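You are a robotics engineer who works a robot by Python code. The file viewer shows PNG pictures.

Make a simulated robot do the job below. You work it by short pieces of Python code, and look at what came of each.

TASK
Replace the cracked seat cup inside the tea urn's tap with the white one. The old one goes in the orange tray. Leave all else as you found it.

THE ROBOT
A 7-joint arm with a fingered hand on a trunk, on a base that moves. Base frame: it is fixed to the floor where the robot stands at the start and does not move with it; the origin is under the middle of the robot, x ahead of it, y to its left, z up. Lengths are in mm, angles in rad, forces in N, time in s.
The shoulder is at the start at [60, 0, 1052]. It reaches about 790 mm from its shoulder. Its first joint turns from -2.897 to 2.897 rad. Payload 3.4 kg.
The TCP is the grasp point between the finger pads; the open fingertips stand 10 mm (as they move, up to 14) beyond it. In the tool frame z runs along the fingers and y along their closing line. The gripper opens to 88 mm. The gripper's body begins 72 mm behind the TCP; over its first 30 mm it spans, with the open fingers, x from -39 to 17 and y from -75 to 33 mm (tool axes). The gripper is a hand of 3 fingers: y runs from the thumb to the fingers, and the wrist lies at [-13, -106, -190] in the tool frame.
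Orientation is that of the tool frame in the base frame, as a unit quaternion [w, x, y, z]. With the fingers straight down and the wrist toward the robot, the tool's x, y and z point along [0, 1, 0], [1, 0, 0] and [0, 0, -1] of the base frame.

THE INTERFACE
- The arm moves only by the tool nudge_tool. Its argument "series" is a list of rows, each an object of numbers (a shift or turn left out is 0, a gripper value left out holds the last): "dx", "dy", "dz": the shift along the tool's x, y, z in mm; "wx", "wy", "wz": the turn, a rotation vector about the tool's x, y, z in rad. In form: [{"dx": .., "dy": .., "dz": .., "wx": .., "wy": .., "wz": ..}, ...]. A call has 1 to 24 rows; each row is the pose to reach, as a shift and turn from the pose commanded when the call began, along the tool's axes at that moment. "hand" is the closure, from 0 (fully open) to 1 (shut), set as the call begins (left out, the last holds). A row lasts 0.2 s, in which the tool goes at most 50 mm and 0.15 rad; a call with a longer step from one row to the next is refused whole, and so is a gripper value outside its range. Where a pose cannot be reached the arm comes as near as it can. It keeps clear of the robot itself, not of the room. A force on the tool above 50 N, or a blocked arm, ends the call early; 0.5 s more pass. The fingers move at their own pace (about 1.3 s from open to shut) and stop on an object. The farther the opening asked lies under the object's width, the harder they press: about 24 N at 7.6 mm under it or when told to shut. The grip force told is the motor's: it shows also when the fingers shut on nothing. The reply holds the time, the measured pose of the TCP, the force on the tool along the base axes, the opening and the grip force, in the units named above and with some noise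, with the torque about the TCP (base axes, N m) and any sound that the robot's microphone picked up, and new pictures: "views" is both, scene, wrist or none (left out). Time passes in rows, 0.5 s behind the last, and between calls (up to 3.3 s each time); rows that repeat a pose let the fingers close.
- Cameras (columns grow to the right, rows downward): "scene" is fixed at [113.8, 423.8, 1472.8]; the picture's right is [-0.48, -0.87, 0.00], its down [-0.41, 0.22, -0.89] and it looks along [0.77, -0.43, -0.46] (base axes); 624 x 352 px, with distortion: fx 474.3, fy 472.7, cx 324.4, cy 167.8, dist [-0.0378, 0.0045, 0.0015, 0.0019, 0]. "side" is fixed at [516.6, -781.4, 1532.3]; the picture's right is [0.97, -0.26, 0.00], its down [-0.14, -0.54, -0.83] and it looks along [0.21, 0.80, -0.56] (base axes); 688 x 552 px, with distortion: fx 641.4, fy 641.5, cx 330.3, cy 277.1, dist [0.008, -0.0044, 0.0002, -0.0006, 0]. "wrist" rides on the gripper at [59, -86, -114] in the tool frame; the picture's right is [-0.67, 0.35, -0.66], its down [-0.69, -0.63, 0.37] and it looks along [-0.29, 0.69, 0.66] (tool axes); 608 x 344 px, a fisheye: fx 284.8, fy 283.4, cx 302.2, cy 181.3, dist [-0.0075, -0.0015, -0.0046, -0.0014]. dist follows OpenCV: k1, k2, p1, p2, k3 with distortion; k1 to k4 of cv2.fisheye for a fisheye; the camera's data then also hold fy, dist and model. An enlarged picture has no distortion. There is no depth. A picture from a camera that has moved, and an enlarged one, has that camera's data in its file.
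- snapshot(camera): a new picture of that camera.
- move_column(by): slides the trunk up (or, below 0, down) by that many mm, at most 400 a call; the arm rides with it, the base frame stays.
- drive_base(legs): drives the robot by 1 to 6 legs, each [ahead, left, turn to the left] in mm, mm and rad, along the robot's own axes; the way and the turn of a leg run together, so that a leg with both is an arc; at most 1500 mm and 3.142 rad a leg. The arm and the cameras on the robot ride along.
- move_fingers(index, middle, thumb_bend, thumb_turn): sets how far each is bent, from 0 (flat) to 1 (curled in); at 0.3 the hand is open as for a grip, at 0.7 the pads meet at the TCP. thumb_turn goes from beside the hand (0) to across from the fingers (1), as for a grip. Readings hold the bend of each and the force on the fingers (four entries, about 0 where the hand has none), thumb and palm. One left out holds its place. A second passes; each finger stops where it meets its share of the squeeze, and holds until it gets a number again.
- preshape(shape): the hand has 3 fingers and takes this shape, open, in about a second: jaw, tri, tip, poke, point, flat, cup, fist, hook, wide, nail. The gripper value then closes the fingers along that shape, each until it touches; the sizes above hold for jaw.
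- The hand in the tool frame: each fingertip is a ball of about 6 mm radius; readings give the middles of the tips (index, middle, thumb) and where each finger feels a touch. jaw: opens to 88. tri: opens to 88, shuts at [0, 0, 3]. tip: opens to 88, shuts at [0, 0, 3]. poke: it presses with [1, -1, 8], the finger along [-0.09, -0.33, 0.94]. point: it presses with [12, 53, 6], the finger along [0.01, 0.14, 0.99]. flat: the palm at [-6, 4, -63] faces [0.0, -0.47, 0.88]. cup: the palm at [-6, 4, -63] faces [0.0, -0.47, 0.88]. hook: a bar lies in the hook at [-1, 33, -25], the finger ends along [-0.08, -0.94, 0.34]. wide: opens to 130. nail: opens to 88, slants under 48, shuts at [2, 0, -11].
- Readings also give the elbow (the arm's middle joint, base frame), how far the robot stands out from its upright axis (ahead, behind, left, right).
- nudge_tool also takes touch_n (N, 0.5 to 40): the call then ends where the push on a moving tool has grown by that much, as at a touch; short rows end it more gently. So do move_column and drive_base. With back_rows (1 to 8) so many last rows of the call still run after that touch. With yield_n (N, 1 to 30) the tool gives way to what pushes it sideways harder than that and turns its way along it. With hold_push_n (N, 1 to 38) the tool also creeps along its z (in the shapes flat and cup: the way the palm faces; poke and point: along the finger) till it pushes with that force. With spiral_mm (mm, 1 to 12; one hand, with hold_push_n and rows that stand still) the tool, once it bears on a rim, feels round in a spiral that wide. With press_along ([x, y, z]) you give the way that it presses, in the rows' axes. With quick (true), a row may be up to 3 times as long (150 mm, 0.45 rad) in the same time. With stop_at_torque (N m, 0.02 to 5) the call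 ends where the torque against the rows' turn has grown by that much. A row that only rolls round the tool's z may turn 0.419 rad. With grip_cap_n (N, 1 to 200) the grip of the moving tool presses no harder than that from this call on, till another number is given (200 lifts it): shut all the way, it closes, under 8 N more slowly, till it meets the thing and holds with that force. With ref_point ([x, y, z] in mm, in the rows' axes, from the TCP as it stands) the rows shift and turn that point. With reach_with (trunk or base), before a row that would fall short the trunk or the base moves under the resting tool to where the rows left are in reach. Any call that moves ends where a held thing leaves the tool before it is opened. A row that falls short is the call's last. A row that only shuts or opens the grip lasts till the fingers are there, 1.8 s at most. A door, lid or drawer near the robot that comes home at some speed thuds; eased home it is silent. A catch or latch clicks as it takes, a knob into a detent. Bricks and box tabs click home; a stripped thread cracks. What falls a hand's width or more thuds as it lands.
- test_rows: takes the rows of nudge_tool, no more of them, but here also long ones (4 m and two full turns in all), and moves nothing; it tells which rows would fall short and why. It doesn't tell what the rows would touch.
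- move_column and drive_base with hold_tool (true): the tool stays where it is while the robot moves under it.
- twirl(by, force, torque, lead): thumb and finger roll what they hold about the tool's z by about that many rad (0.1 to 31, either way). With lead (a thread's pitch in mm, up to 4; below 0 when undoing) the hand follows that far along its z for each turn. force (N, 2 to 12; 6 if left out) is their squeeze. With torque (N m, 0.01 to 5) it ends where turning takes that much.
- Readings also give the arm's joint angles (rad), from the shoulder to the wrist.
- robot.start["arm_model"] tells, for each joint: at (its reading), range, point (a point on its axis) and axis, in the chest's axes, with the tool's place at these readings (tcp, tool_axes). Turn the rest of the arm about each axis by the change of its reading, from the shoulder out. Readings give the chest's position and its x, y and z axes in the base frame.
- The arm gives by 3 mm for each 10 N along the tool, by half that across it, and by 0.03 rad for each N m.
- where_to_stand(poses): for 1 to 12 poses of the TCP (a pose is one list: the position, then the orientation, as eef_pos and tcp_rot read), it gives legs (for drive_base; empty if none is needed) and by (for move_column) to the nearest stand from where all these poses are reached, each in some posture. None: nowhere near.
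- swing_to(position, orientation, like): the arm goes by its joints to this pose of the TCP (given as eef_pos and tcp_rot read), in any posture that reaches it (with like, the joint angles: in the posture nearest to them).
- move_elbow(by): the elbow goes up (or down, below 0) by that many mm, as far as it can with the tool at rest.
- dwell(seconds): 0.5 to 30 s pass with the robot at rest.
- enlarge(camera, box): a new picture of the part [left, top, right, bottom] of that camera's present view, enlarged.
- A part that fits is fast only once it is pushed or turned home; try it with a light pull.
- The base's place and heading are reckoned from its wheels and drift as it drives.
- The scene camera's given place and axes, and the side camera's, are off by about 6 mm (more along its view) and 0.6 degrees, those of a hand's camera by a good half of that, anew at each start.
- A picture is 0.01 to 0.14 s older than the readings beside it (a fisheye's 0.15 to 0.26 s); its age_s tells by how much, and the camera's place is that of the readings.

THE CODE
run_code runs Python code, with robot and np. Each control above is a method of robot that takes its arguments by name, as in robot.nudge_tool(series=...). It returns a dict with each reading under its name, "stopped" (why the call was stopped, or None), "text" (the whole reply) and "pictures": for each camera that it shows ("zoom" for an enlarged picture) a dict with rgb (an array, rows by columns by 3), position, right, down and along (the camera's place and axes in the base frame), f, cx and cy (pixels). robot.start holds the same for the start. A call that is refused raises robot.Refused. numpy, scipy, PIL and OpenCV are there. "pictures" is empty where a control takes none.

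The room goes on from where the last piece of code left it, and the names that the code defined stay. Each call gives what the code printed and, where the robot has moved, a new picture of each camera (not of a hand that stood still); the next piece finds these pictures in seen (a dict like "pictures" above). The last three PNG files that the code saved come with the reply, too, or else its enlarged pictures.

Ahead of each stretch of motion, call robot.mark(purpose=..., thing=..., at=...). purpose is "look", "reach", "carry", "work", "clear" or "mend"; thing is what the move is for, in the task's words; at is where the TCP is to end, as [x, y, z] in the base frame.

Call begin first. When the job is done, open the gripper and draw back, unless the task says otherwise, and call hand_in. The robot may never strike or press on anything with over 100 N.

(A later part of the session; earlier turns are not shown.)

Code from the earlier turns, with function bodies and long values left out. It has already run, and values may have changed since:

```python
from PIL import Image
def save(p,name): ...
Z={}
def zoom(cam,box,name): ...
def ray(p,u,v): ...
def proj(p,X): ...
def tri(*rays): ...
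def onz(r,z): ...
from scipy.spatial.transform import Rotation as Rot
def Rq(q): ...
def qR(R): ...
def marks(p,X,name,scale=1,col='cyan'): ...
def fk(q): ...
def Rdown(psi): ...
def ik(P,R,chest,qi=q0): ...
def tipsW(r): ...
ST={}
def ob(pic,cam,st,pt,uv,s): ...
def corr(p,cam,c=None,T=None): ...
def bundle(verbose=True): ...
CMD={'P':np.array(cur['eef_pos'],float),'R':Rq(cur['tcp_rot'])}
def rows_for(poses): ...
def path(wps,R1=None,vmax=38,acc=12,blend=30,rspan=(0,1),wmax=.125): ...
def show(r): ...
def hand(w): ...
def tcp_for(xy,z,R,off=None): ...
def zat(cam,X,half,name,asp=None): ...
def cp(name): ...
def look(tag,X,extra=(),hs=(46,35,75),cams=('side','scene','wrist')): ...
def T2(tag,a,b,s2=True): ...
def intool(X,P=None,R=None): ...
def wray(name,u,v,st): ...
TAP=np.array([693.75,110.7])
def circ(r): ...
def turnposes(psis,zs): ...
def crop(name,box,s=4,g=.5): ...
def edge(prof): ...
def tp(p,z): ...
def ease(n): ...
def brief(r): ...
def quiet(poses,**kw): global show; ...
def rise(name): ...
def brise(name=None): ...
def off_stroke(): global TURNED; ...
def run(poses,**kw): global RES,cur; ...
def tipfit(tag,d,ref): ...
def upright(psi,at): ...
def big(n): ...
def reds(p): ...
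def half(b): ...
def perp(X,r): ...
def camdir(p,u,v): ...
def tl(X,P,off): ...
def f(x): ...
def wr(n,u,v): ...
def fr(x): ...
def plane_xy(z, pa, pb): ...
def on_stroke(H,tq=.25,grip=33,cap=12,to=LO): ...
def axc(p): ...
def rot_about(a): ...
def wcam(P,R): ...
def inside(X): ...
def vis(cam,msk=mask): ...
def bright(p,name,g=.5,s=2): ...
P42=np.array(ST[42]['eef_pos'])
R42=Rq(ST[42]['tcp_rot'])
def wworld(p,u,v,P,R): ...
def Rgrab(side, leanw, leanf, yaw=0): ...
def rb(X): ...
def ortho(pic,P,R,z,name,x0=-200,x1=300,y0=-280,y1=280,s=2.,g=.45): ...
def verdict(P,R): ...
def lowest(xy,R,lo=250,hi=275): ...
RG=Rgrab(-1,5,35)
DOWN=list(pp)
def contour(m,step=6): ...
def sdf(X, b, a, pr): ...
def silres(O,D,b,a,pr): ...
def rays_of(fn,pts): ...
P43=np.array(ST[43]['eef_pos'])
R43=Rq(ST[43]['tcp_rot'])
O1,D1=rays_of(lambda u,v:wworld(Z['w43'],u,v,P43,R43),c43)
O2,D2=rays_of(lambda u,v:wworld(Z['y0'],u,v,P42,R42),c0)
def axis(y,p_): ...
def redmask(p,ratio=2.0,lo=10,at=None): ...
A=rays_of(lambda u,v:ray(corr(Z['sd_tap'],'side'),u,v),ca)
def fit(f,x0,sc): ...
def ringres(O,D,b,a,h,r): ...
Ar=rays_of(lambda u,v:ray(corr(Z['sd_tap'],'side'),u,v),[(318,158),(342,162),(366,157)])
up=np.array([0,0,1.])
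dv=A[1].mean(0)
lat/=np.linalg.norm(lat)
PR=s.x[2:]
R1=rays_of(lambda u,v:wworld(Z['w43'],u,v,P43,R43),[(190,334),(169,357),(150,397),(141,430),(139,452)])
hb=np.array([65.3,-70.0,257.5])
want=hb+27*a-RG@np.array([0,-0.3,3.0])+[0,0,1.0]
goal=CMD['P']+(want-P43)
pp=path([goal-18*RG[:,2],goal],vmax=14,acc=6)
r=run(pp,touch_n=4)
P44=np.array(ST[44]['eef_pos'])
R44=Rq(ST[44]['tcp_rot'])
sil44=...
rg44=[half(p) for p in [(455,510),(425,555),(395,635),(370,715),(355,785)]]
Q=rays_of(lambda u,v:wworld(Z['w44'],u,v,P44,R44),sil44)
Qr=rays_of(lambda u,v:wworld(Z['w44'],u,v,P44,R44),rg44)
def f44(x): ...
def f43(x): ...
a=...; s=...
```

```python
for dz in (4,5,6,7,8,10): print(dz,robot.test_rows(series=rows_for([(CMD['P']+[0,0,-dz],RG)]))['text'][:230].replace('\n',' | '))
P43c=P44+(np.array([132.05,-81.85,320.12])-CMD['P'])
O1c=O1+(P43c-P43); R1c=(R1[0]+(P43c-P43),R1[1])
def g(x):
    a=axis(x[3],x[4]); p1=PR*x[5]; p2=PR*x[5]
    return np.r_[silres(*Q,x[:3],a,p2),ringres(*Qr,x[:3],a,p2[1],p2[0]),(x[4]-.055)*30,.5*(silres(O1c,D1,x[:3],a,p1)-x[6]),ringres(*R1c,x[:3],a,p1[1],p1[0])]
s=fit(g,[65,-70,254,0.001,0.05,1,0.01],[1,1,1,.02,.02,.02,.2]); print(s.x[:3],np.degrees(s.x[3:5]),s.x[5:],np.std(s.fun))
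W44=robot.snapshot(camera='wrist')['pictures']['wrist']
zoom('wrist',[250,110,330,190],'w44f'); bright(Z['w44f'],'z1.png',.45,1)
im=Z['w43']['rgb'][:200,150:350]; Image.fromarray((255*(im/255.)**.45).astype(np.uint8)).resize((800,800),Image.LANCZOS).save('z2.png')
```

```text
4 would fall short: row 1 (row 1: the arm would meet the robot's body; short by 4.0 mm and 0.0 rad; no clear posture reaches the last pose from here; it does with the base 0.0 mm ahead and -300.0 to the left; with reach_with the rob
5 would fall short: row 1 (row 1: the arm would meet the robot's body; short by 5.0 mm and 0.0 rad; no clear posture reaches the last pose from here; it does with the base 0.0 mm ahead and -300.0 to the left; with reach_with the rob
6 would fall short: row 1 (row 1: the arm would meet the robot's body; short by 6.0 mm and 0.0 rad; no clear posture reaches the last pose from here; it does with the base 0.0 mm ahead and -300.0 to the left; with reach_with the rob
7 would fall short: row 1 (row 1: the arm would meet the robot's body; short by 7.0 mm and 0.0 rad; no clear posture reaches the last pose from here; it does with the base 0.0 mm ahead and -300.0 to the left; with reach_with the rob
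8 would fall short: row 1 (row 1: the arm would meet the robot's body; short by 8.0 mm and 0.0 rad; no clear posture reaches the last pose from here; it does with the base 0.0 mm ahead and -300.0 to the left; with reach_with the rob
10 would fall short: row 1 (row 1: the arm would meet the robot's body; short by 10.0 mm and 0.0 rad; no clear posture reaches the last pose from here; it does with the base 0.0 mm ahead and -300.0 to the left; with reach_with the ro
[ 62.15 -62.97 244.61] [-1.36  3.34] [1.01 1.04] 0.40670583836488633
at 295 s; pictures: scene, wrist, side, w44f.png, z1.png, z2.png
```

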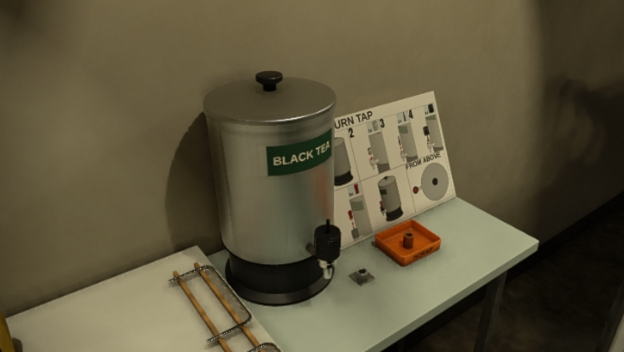

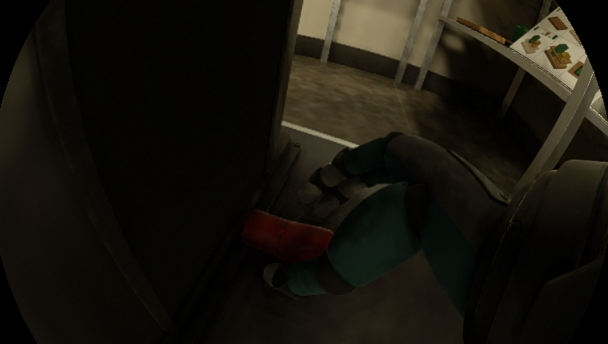

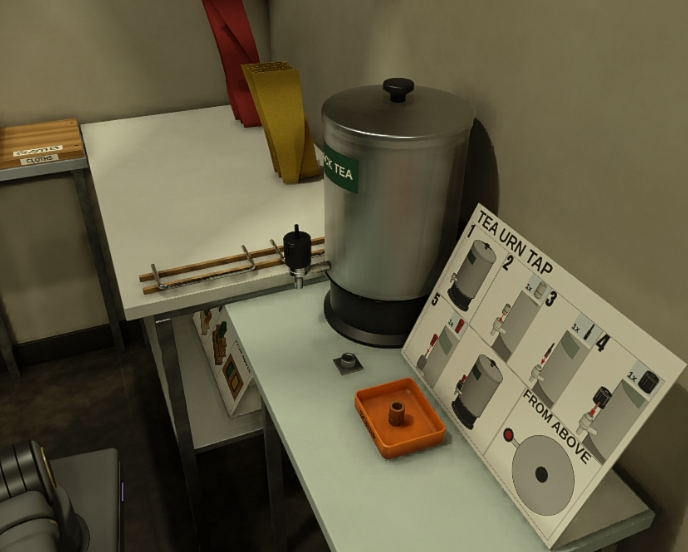

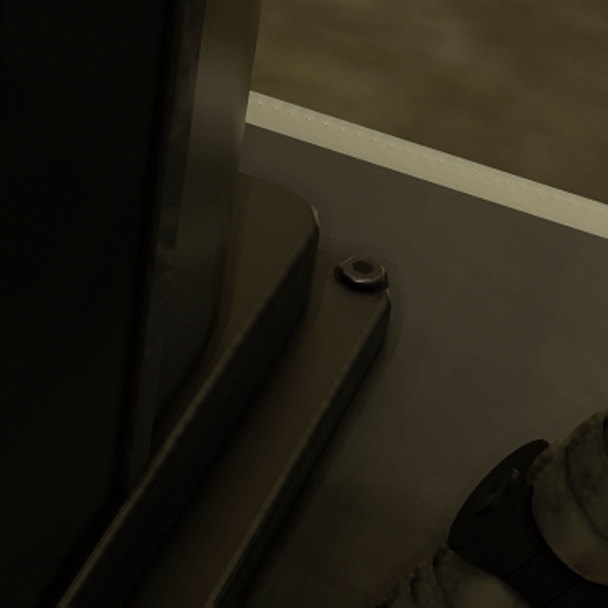

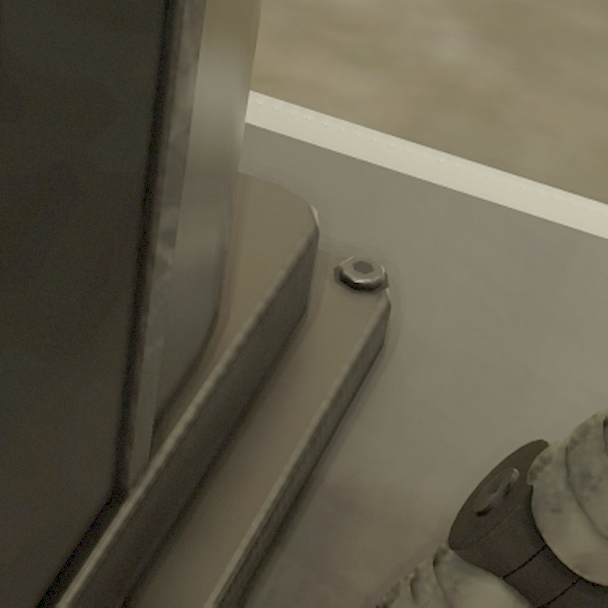

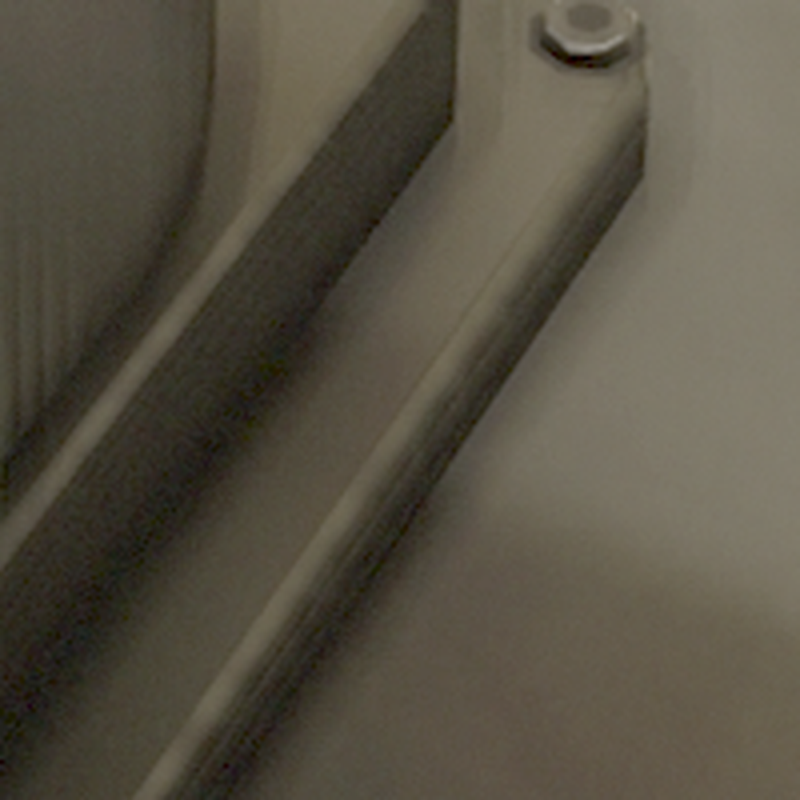

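```python
for z in (235,240,245,250):
    print(z,'right corner',rb(onz(wworld(Z['y0'],232,193,P42,R42),z+5))[:2],'left43',rb(onz(wworld(Z['w43'],311,44.5,P43,R43),z))[:2],'left44',rb(onz(wworld(Z['w44f'],385,340,P44,R44),z))[:2],
      'plate edge44',rb(onz(wworld(Z['w44f'],430,181,P44,R44),z))[1],'plate edge43',rb(onz(wworld(Z['w43'],560,10.5,P43,R43),z))[1],'plate right',rb(onz(wworld(Z['x0'],260,233,P42,R42),z))[1])
print('bolt',tri(wworld(Z['w43'],297.5,4.5,P43,R43),wworld(Z['w44f'],363,268,P44,R44)))
print('corner',tri(wworld(Z['w43'],311,44.5,P43,R43),wworld(Z['w44f'],385,340,P44,R44)))
# hand-picked outline in the first view
sil43=[half(p) for p in [(163,573),(240,598),(320,630),(392,658),(480,676),(580,695),(660,720),(710,755),(724,810),(712,880),(665,1010),(620,1053),(570,1071),(500,1046),(400,992),(280,923),(170,880),(80,845),(33,820),(31,780),(45,715),(80,650),(125,592)]]
Q3=rays_of(lambda u,v:wworld(Z['w43'],u,v,P43,R43),sil43); R3=rays_of(lambda u,v:wworld(Z['w43'],u,v,P43,R43),[half(p) for p in [(380,670),(338,718),(300,795),(282,860),(278,905)]])
s=fit(lambda x:np.r_[silres(*Q3,x[:3],axis(x[3],x[4]),PR),ringres(*R3,x[:3],axis(x[3],x[4]),PR[1],PR[0]),(x[4]-.055)*30],[65,-70,254,0.001,0.05],[1,1,1,.02,.02]); print(s.x[:3],np.degrees(s.x[3:]),s.fun)
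print(ST[43]['tcp_rot'],ST[44]['tcp_rot'],qR(RG))
for k in (43,44):
    p_,r_,_=fk(np.array(ST[k]['joint angles'])); print(p_+ST[k]['chest position'],ST[k]['eef_pos'],np.degrees(Rot.from_matrix(r_@Rq(ST[k]['tcp_rot']).T).as_rotvec()))
```

```text
235 right corner [-104.28 -126.63] left43 [-103.01  138.16] left44 [-100.96  137.93] plate edge44 175.87119992913804 plate edge43 179.0075450247603 plate right -165.4698904794656
240 right corner [-101.92 -127.13] left43 [-101.01  133.02] left44 [-99.64 131.14] plate edge44 167.8308834741093 plate edge43 172.87733386914877 plate right -165.74772841705058
245 right corner [ -99.56 -127.63] left43 [-99.01 127.87] left44 [-98.32 124.36] plate edge44 159.7905670190805 plate edge43 166.74712271353718 plate right -166.0255663546355
250 right corner [ -97.2  -128.13] left43 [-97.01 122.73] left44 [-97.   117.57] plate edge44 151.75025056405175 plate edge43 160.61691155792562 plate right -166.30340429222048
bolt (array([ 59.75,  37.69, 245.29]), [1.0891797019465463, 1.0891797019465095])
corner (array([ 65.28,  33.3 , 239.21]), [0.7869438459535807, 0.7869438459535946])
[ 64.96 -68.98 255.65] [-1.79  3.41] [-0.01  0.25  0.09 -0.01  0.27  0.51  0.23 -0.24 -0.23 -0.08  0.57 -0.04  0.05  0.04  0.25  0.12  0.16  0.2   0.04 -0.32 -0.36 -0.52 -0.36  0.13  0.15  0.07
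  0.01  0.13  0.14]
[-0.3, 0.015, 0.953, 0.041] [-0.297, 0.012, 0.954, 0.041] [np.float64(-0.30041959421409475), np.float64(0.013116602751579979), np.float64(0.9528092235374884), np.float64(0.04160054911157398)]
[135.19 -77.66 317.99] [134.7, -77.9, 317.9] [ 0.07 -0.11 -0.13]
[ 93.68 -71.91 262.35] [94.3, -70.6, 262.4] [ 0.01  0.25 -0.04]
at 295 s; pictures: none, as the robot has not moved
```

```python
r=robot.preshape(shape='wide'); cur=r; show(r); print(r['bend'])
for dz in (5.7,8): print(dz,robot.test_rows(series=rows_for([(CMD['P']+[0,0.8,-dz],RG)]))['text'][:260].replace('\n',' | '))
```

```text
t 296.2 pos [94.3, -70.5, 262.5] cmd [ 91.33 -74.62 264.61] yaw 87.3 zax [-56.6   8.5 -82. ] F [0.1, -0.4, 0.3] T [0.02, 0.03, -0.02] w 126.1 gf 0.1 stop None
    finger forces: [0.1, 0.1, 0.1, 0.1, 0.0, 0.0]
    fingertips: [[5.3, 65.8, -8.2], [-9.1, 68.9, -9.2], [-0.5, -69.2, -10.8]]
[0.17, 0.17, 0.0, 1.0]
5.7 every row is in reach | fingertips at the last pose, as now bent (base frame): [[98.0, -6.0, 272.0], [110.0, -3.0, 265.0], [97.0, -141.0, 260.0]]
8 every row is in reach | fingertips at the last pose, as now bent (base frame): [[98.0, -6.0, 270.0], [110.0, -4.0, 263.0], [97.0, -141.0, 258.0]]
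at 296 s; pictures: scene, wrist, side
```

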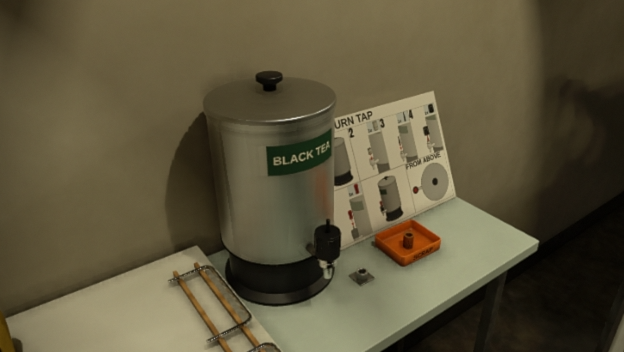

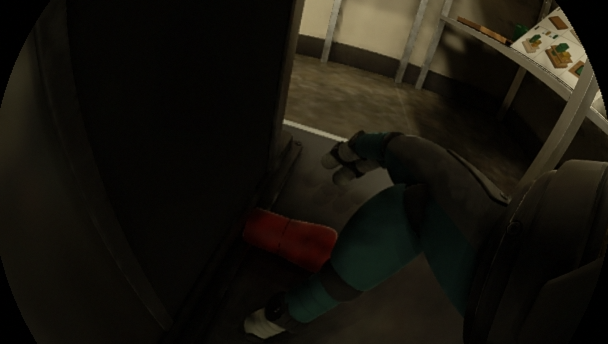

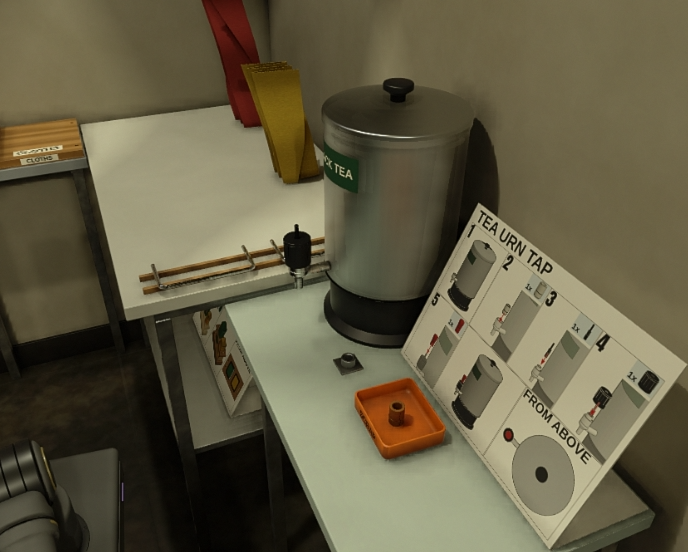

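```python
g=CMD['P']+[-0.5,0.3,-5.7]
r=run([(g+[0,0,2.5],RG),(g,RG)],touch_n=3)
r=run([(g,RG)]*3,hand=0.70,grip_cap_n=6); ST[45]=r; print(r['bend'])
zoom('wrist',[240,165,370,295],'w45'); bright(Z['w45'],'z2.png',.5,2)
```

```text
t 297.0 pos [93.4, -71.2, 256.0] cmd [ 90.83 -74.32 258.91] yaw 87.3 zax [-57.1   8.5 -81.7] F [0.5, 0.4, -0.5] T [-0.02, -0.01, -0.02] w 129.3 gf 0.1 stop None
    finger forces: [0.1, 0.0, 0.0, 0.0, 0.0, 0.0]
    fingertips: [[6.0, 70.5, -12.4], [-9.3, 71.2, -11.3], [0.9, -71.1, -12.5]]
    joints allow a turn about the tool's z of: [0.175, 0.0]
t 300.2 pos [92.5, -70.4, 257.9] cmd [ 90.83 -74.32 258.91] yaw 87.3 zax [-56.8   9.1 -81.8] F [0.2, 2.9, 5.6] T [0.15, -0.05, -0.01] w 39.3 gf 0.0 stop None
    mean force: [-0.01, 0.88, 2.61]
    finger forces: [0.0, 0.0, 0.0, 0.1, 0.0, 0.0]
    fingertips: [[4.6, 26.2, 3.4], [-9.0, 27.0, 3.5], [-0.7, -26.0, 2.7]]
    touch: [-, [-12.2, 25.7, 9.5], -]
    joints allow a turn about the tool's z of: [0.0, 0.0]
[0.52, 0.51, 0.53, 1.0]
at 300 s; pictures: scene, wrist, side, w45.png, z2.png
```

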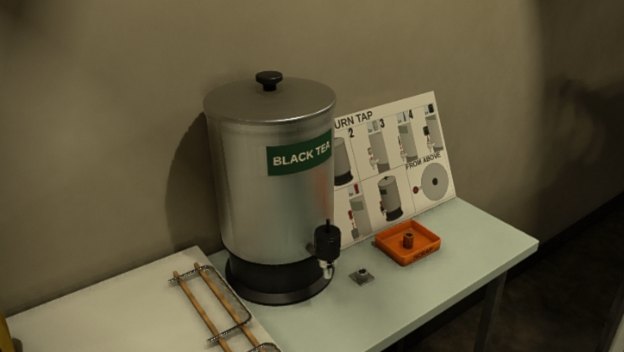

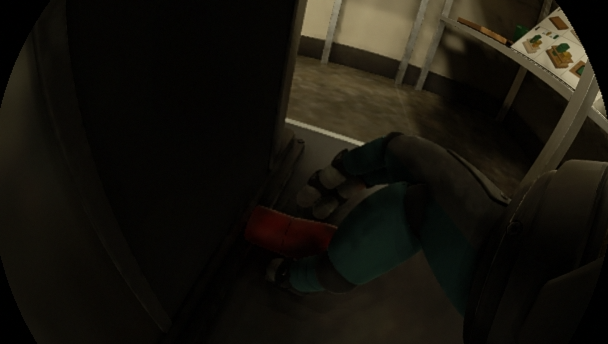

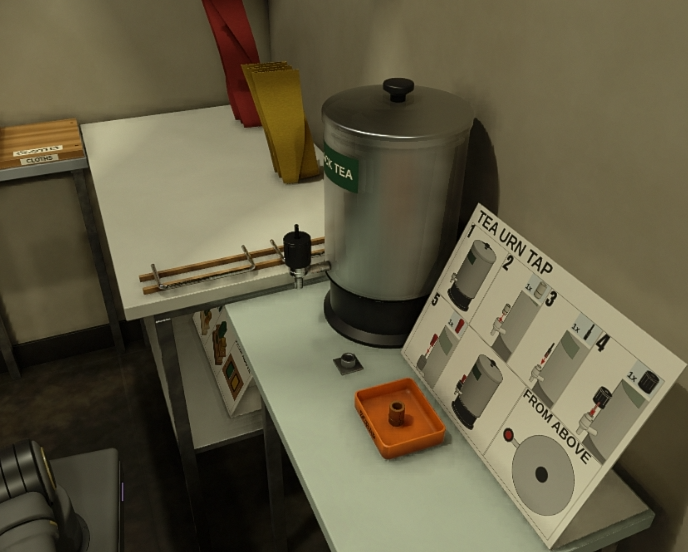

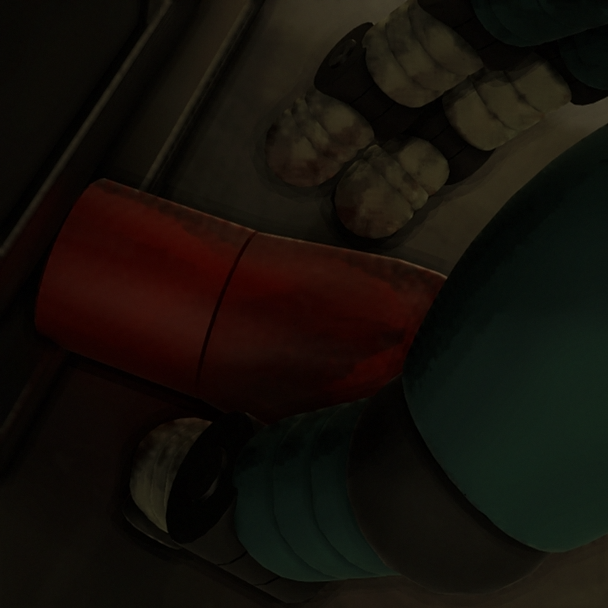

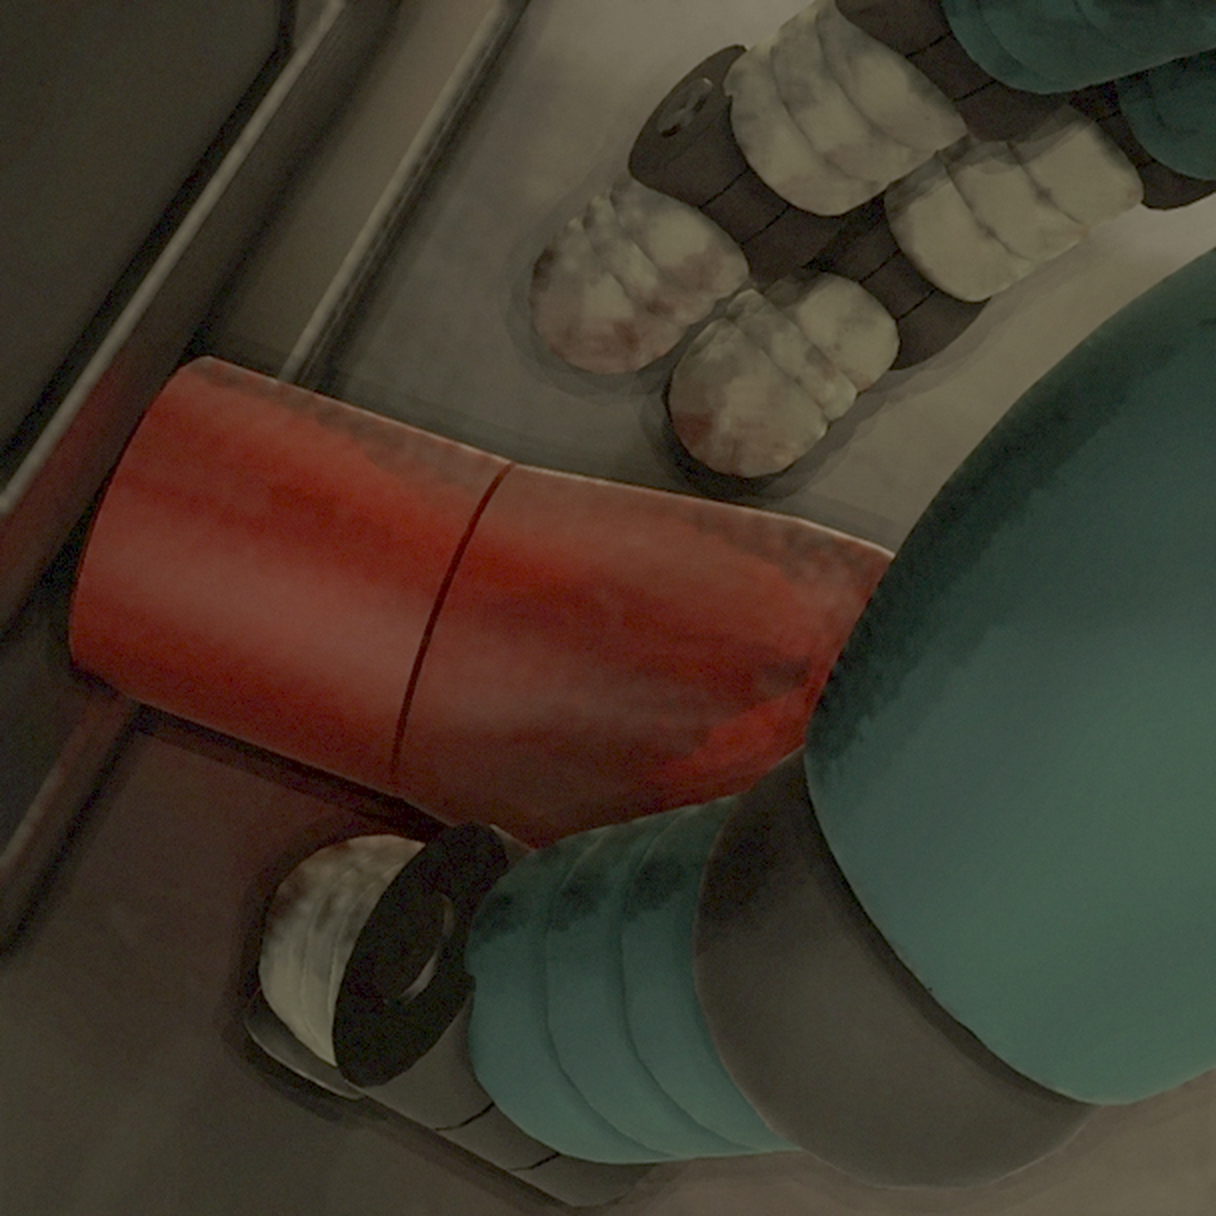

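```python
g=CMD['P']+[0,0,3.1]
print(robot.test_rows(series=rows_for([(g,RG)]))['text'][:200])
r=run([(g,RG)]*2); print(r['bend'])
if r['contact_force'][2]<2:
    r=run([(g,RG)]*4,hand=1-12/129,grip_cap_n=6); ST[46]=r; print(r['bend'])
zoom('wrist',[240,165,370,295],'w46'); bright(Z['w46'],'z2.png',.5,2)
```

```text
every row is in reach
fingertips at the last pose, as now bent (base frame): [[89.0, -46.0, 262.0], [100.0, -45.0, 253.0], [90.0, -97.0, 255.0]]
t 301.0 pos [93.5, -71.4, 258.7] cmd [ 90.83 -74.32 262.01] yaw 87.3 zax [-56.7   8.3 -81.9] F [-0.2, 0.6, 0.0] T [-0.02, 0.01, -0.02] w 37.8 gf 0.0 stop None
    finger forces: [0.0, 0.1, 0.0, 0.1, 0.0, 0.0]
    fingertips: [[4.6, 26.2, 3.4], [-10.2, 23.0, 2.8], [-0.7, -26.0, 2.7]]
    joints allow a turn about the tool's z of: [0.0, 0.0]
[0.52, 0.54, 0.53, 1.0]
t 302.4 pos [94.3, -71.4, 259.7] cmd [ 90.83 -74.32 262.01] yaw 87.3 zax [-56.7   8.3 -81.9] F [0.2, 0.4, 0.2] T [0.03, 0.03, -0.03] w 20.3 gf 4.9 stop None
    mean force: [-0.13, 0.28, 0.74]
    finger forces: [1.3, 1.6, 0.0, 0.0, 2.9, 0.0]
    fingertips: [[4.3, 15.0, 3.3], [-8.9, 15.0, 3.4], [-0.4, -15.9, 1.7]]
    touch: [[4.2, 10.6, 4.3], [-8.7, 12.1, 2.0], [-0.4, -11.2, 2.5]]
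    joints allow a turn about the tool's z of: [0.0, -0.175]
[0.61, 0.61, 0.6, 1.0]
at 302 s; pictures: scene, wrist, side, w46.png, z2.png
```

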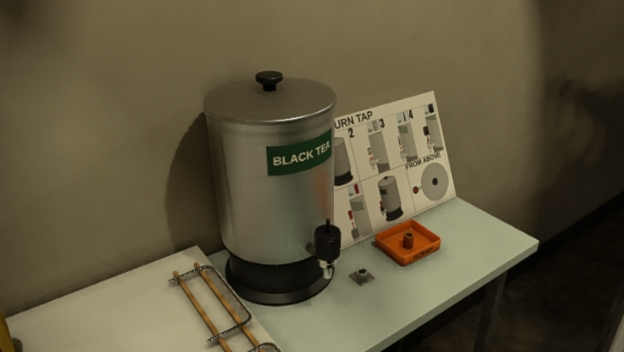

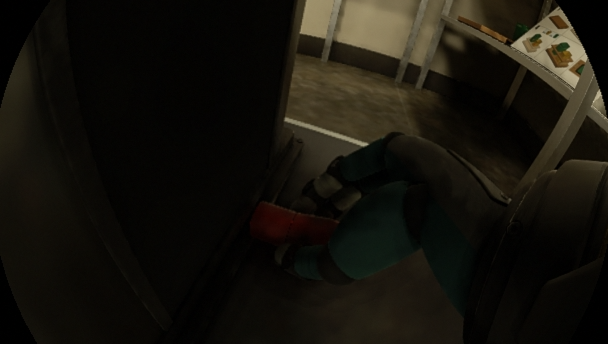

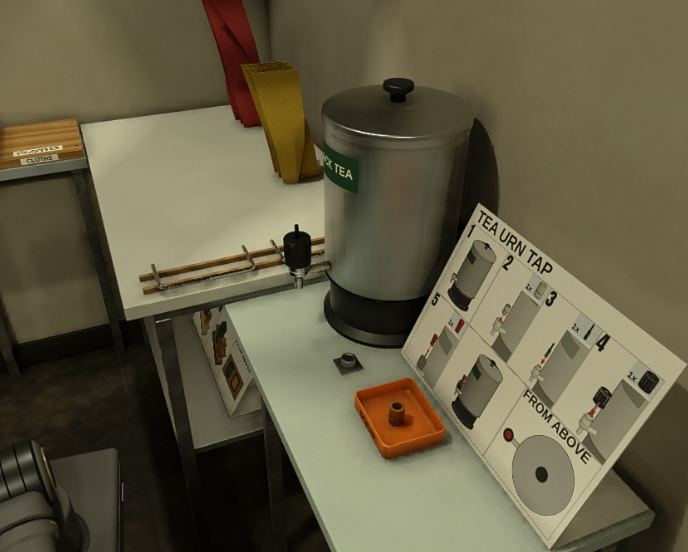

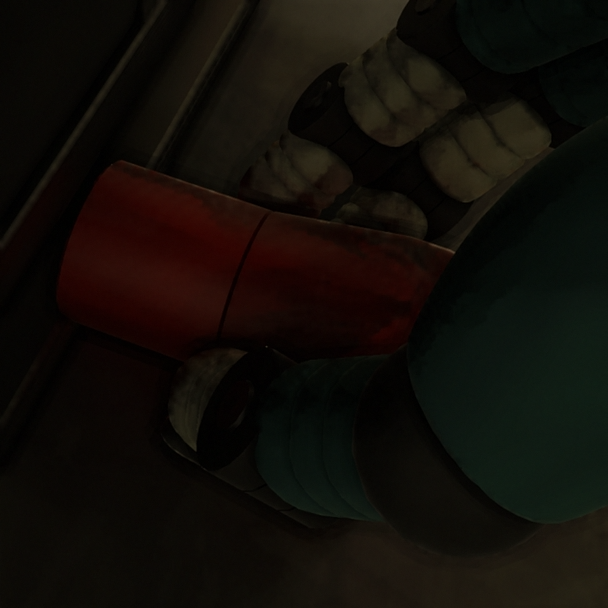

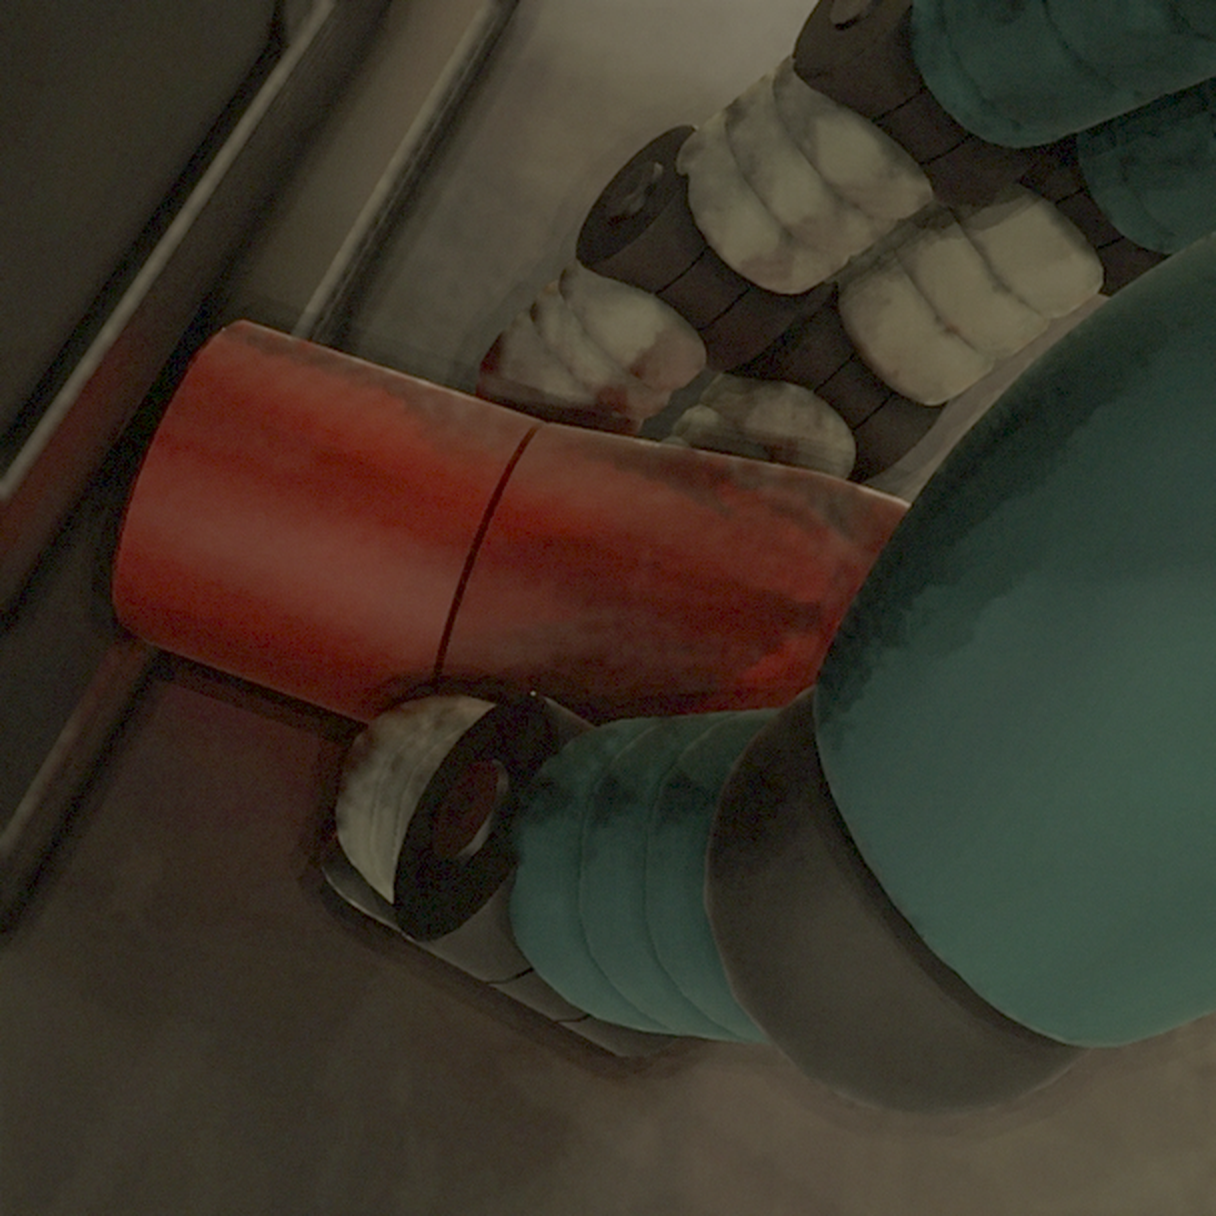

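```python
c=CMD['P'].copy(); robot.mark(purpose='carry',thing="tap's red handle",at=[694.,111.,1026.])
r=run([(c+np.array(d),RG) for d in ([0,0,0],[1,0,4],[5,-1,14],[15,-3,30],[28,-5,46],[36,-6,55])],grip_cap_n=7.5); ST[47]=r; print(r['bend'])
def zoomfix(box,name):
    zoom('wrist',box,name); bright(Z[name],name+'.png',.5,2)
zoomfix([240,165,370,295],'w47')
```

```text
t 304.1 pos [127.4, -78.6, 315.9] cmd [126.83 -80.32 317.01] yaw 87.3 zax [-56.7   8.3 -81.9] F [-0.3, -1.1, 0.0] T [0.03, 0.03, 0.01] w 19.8 gf 5.1 stop None
    finger forces: [2.2, 1.6, 0.0, 0.0, 3.9, 0.0]
    fingertips: [[4.3, 15.0, 3.3], [-8.9, 15.0, 3.4], [1.1, -16.0, 2.0]]
    touch: [[3.7, 10.9, 2.5], [-8.4, 11.1, 0.6], [0.2, -11.2, 1.9]]
    joints allow a turn about the tool's z of: [0.175, -0.524]
[0.62, 0.61, 0.61, 1.0]
at 304 s; pictures: scene, wrist, side, w47.png
```

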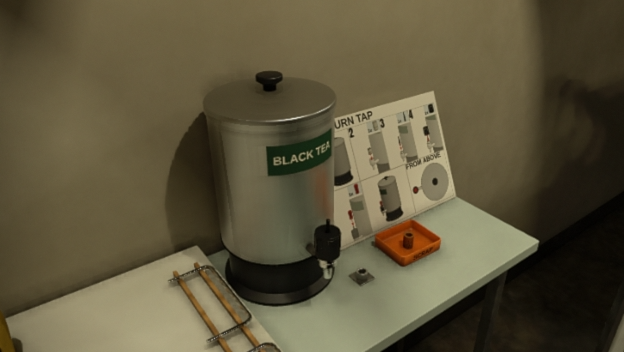

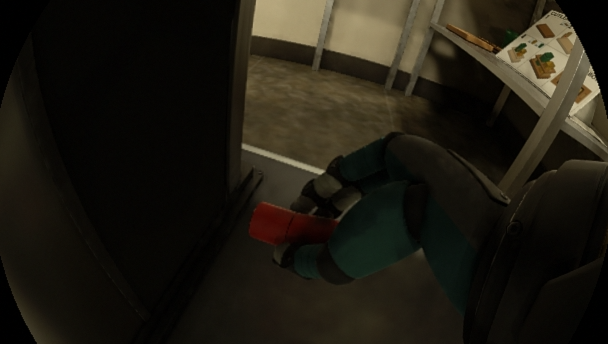

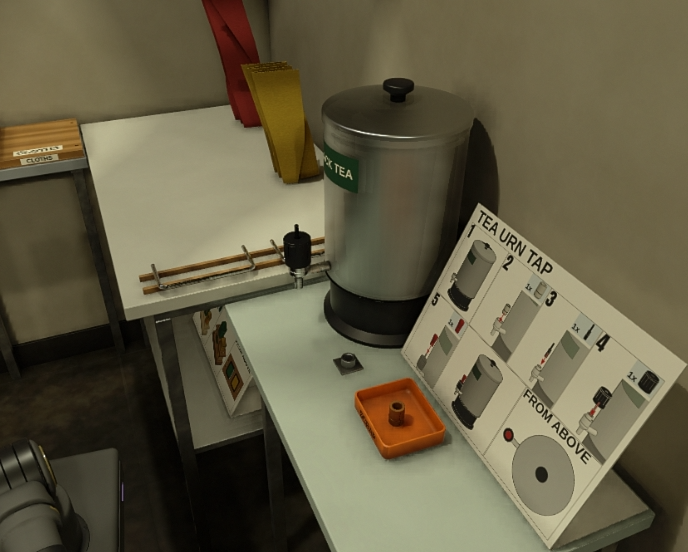

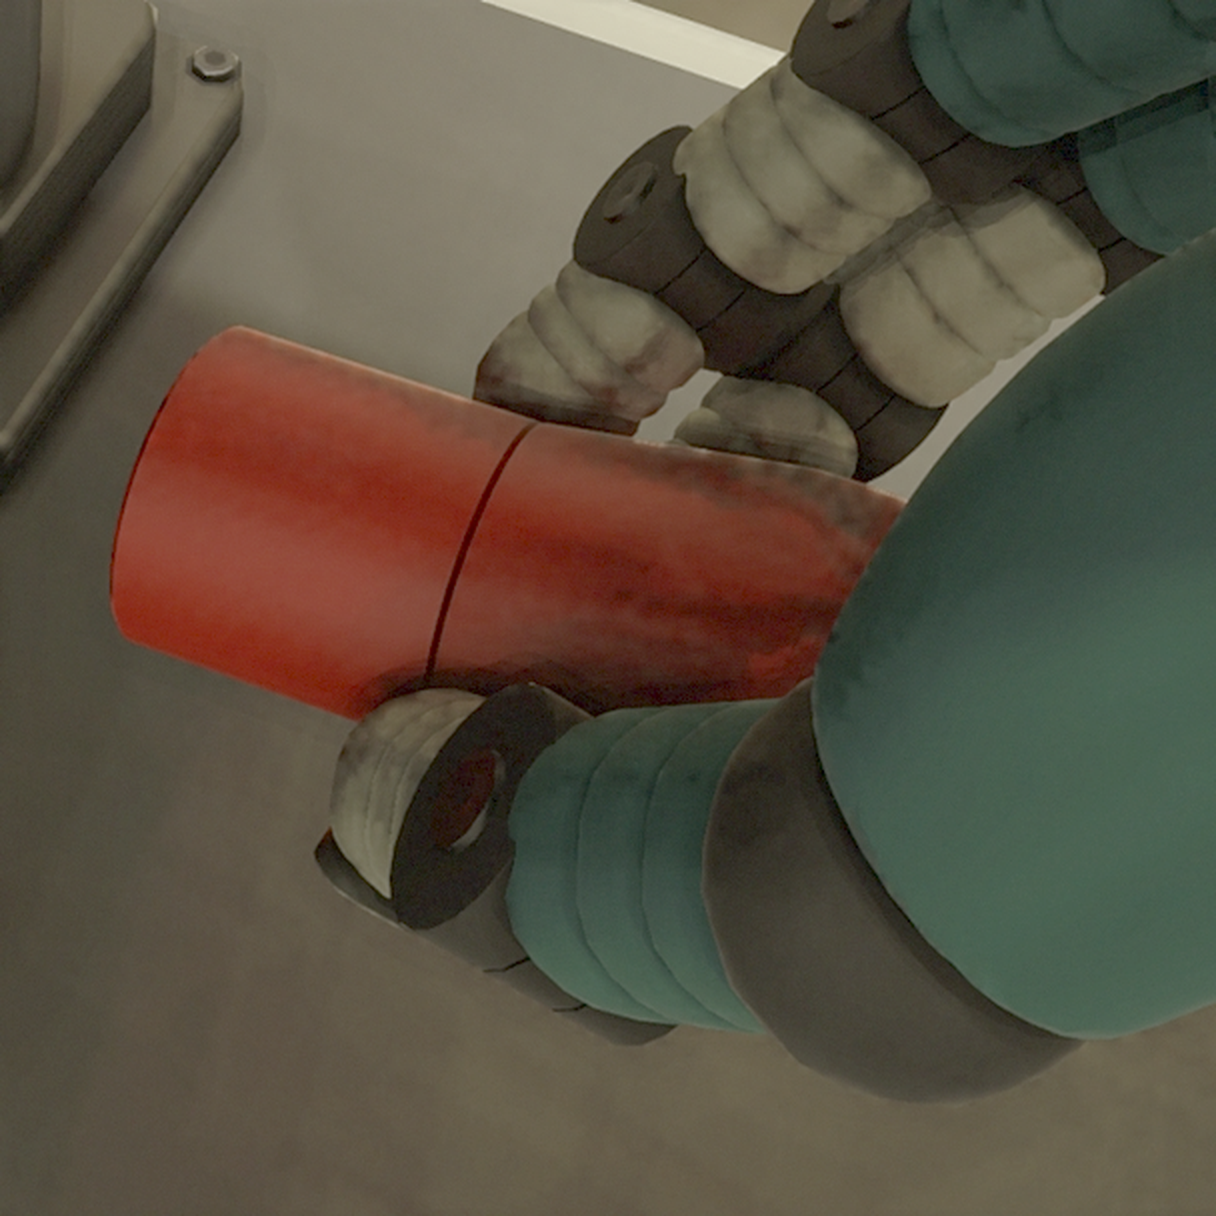

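```python
import inspect, time
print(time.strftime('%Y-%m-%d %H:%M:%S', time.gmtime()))
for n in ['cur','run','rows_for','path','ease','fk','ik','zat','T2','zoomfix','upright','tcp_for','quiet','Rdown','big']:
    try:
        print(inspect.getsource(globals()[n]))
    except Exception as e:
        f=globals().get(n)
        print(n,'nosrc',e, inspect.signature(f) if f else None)
print(CMD)
print(len(DOWN))
z=zoomfix([240,165,370,295],'w48')
```

```text
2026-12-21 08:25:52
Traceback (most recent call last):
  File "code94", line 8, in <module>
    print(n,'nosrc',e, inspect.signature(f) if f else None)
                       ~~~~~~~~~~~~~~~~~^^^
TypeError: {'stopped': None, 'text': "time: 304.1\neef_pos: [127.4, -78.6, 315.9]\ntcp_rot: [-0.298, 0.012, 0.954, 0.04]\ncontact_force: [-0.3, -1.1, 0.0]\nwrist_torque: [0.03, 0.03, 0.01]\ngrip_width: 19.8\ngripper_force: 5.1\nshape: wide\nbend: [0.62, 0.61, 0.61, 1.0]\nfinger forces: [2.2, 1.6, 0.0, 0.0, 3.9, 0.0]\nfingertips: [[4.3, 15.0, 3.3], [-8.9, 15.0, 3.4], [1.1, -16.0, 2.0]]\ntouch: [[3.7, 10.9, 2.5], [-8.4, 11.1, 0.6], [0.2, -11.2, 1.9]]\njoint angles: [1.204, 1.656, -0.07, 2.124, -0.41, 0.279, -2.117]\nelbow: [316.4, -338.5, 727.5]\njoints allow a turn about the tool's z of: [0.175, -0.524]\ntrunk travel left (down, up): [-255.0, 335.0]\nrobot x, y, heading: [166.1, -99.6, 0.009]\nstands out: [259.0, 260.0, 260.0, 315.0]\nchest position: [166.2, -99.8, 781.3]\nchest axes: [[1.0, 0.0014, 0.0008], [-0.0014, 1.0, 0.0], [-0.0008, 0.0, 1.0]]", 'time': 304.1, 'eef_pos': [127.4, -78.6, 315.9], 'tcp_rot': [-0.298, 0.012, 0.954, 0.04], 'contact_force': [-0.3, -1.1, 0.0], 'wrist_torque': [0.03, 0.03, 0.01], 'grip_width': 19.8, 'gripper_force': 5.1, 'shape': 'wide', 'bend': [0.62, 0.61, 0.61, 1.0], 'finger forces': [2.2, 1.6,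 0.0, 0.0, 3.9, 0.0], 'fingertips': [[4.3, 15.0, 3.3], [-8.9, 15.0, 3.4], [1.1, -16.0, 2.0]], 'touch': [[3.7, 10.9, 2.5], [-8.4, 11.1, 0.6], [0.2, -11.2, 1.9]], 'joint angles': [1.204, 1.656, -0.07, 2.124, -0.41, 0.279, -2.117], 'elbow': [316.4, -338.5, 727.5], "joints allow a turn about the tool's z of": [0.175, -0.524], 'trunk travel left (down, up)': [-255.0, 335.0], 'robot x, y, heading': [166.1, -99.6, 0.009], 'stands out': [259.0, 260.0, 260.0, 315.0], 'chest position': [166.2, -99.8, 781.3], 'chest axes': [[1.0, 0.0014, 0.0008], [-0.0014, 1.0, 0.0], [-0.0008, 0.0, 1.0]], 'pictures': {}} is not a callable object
at 304 s; pictures: none, as the robot has not moved
```

```python
import inspect, types
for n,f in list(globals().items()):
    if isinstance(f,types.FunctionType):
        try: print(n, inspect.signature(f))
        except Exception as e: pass
print(CMD)
print(len(DOWN), type(DOWN[0]))
print(DOWN[0]); print(DOWN[-1])
z=zoomfix([240,165,370,295],'w48')
```

```text
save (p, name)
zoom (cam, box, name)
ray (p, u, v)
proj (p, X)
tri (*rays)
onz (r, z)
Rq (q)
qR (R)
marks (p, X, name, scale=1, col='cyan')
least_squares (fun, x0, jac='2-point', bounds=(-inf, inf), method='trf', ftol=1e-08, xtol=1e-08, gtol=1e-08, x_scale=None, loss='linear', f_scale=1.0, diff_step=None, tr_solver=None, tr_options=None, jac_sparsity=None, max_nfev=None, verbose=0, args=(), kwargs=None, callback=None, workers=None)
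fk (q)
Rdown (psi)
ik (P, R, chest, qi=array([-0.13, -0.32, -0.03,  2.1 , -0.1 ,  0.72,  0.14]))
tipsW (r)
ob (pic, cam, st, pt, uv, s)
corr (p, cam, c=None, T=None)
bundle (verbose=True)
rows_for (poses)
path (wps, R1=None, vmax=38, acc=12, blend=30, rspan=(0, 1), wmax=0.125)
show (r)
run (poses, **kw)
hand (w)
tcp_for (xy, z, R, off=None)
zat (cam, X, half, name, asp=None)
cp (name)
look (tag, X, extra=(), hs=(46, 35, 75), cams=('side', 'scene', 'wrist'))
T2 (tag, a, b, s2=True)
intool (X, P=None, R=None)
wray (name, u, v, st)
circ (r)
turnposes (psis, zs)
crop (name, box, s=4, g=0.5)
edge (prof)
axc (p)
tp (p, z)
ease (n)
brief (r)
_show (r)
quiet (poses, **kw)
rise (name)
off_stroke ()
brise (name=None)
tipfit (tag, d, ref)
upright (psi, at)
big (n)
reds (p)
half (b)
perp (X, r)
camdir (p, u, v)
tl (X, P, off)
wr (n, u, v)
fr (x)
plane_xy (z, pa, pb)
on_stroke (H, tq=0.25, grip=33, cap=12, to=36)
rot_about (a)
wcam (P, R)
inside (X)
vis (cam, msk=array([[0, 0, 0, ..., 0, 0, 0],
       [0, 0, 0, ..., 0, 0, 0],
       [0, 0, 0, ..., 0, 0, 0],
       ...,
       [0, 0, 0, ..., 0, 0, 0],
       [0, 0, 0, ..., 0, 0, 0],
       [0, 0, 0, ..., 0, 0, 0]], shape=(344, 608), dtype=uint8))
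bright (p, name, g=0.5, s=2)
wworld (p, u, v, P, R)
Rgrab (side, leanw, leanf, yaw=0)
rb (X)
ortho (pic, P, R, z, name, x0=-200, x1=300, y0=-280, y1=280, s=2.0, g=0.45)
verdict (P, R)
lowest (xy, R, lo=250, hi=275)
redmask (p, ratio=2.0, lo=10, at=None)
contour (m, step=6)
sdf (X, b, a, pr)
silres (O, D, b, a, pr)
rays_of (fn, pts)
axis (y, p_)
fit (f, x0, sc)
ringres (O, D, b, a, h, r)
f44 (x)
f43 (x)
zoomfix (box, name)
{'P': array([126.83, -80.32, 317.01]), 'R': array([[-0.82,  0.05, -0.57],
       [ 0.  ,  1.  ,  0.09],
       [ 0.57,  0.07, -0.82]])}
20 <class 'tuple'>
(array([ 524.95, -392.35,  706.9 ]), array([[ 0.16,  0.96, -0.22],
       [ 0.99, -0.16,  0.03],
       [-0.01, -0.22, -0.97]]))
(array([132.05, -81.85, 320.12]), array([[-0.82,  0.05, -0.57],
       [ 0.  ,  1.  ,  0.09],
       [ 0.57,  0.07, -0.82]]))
at 304 s; pictures: w48.png
```

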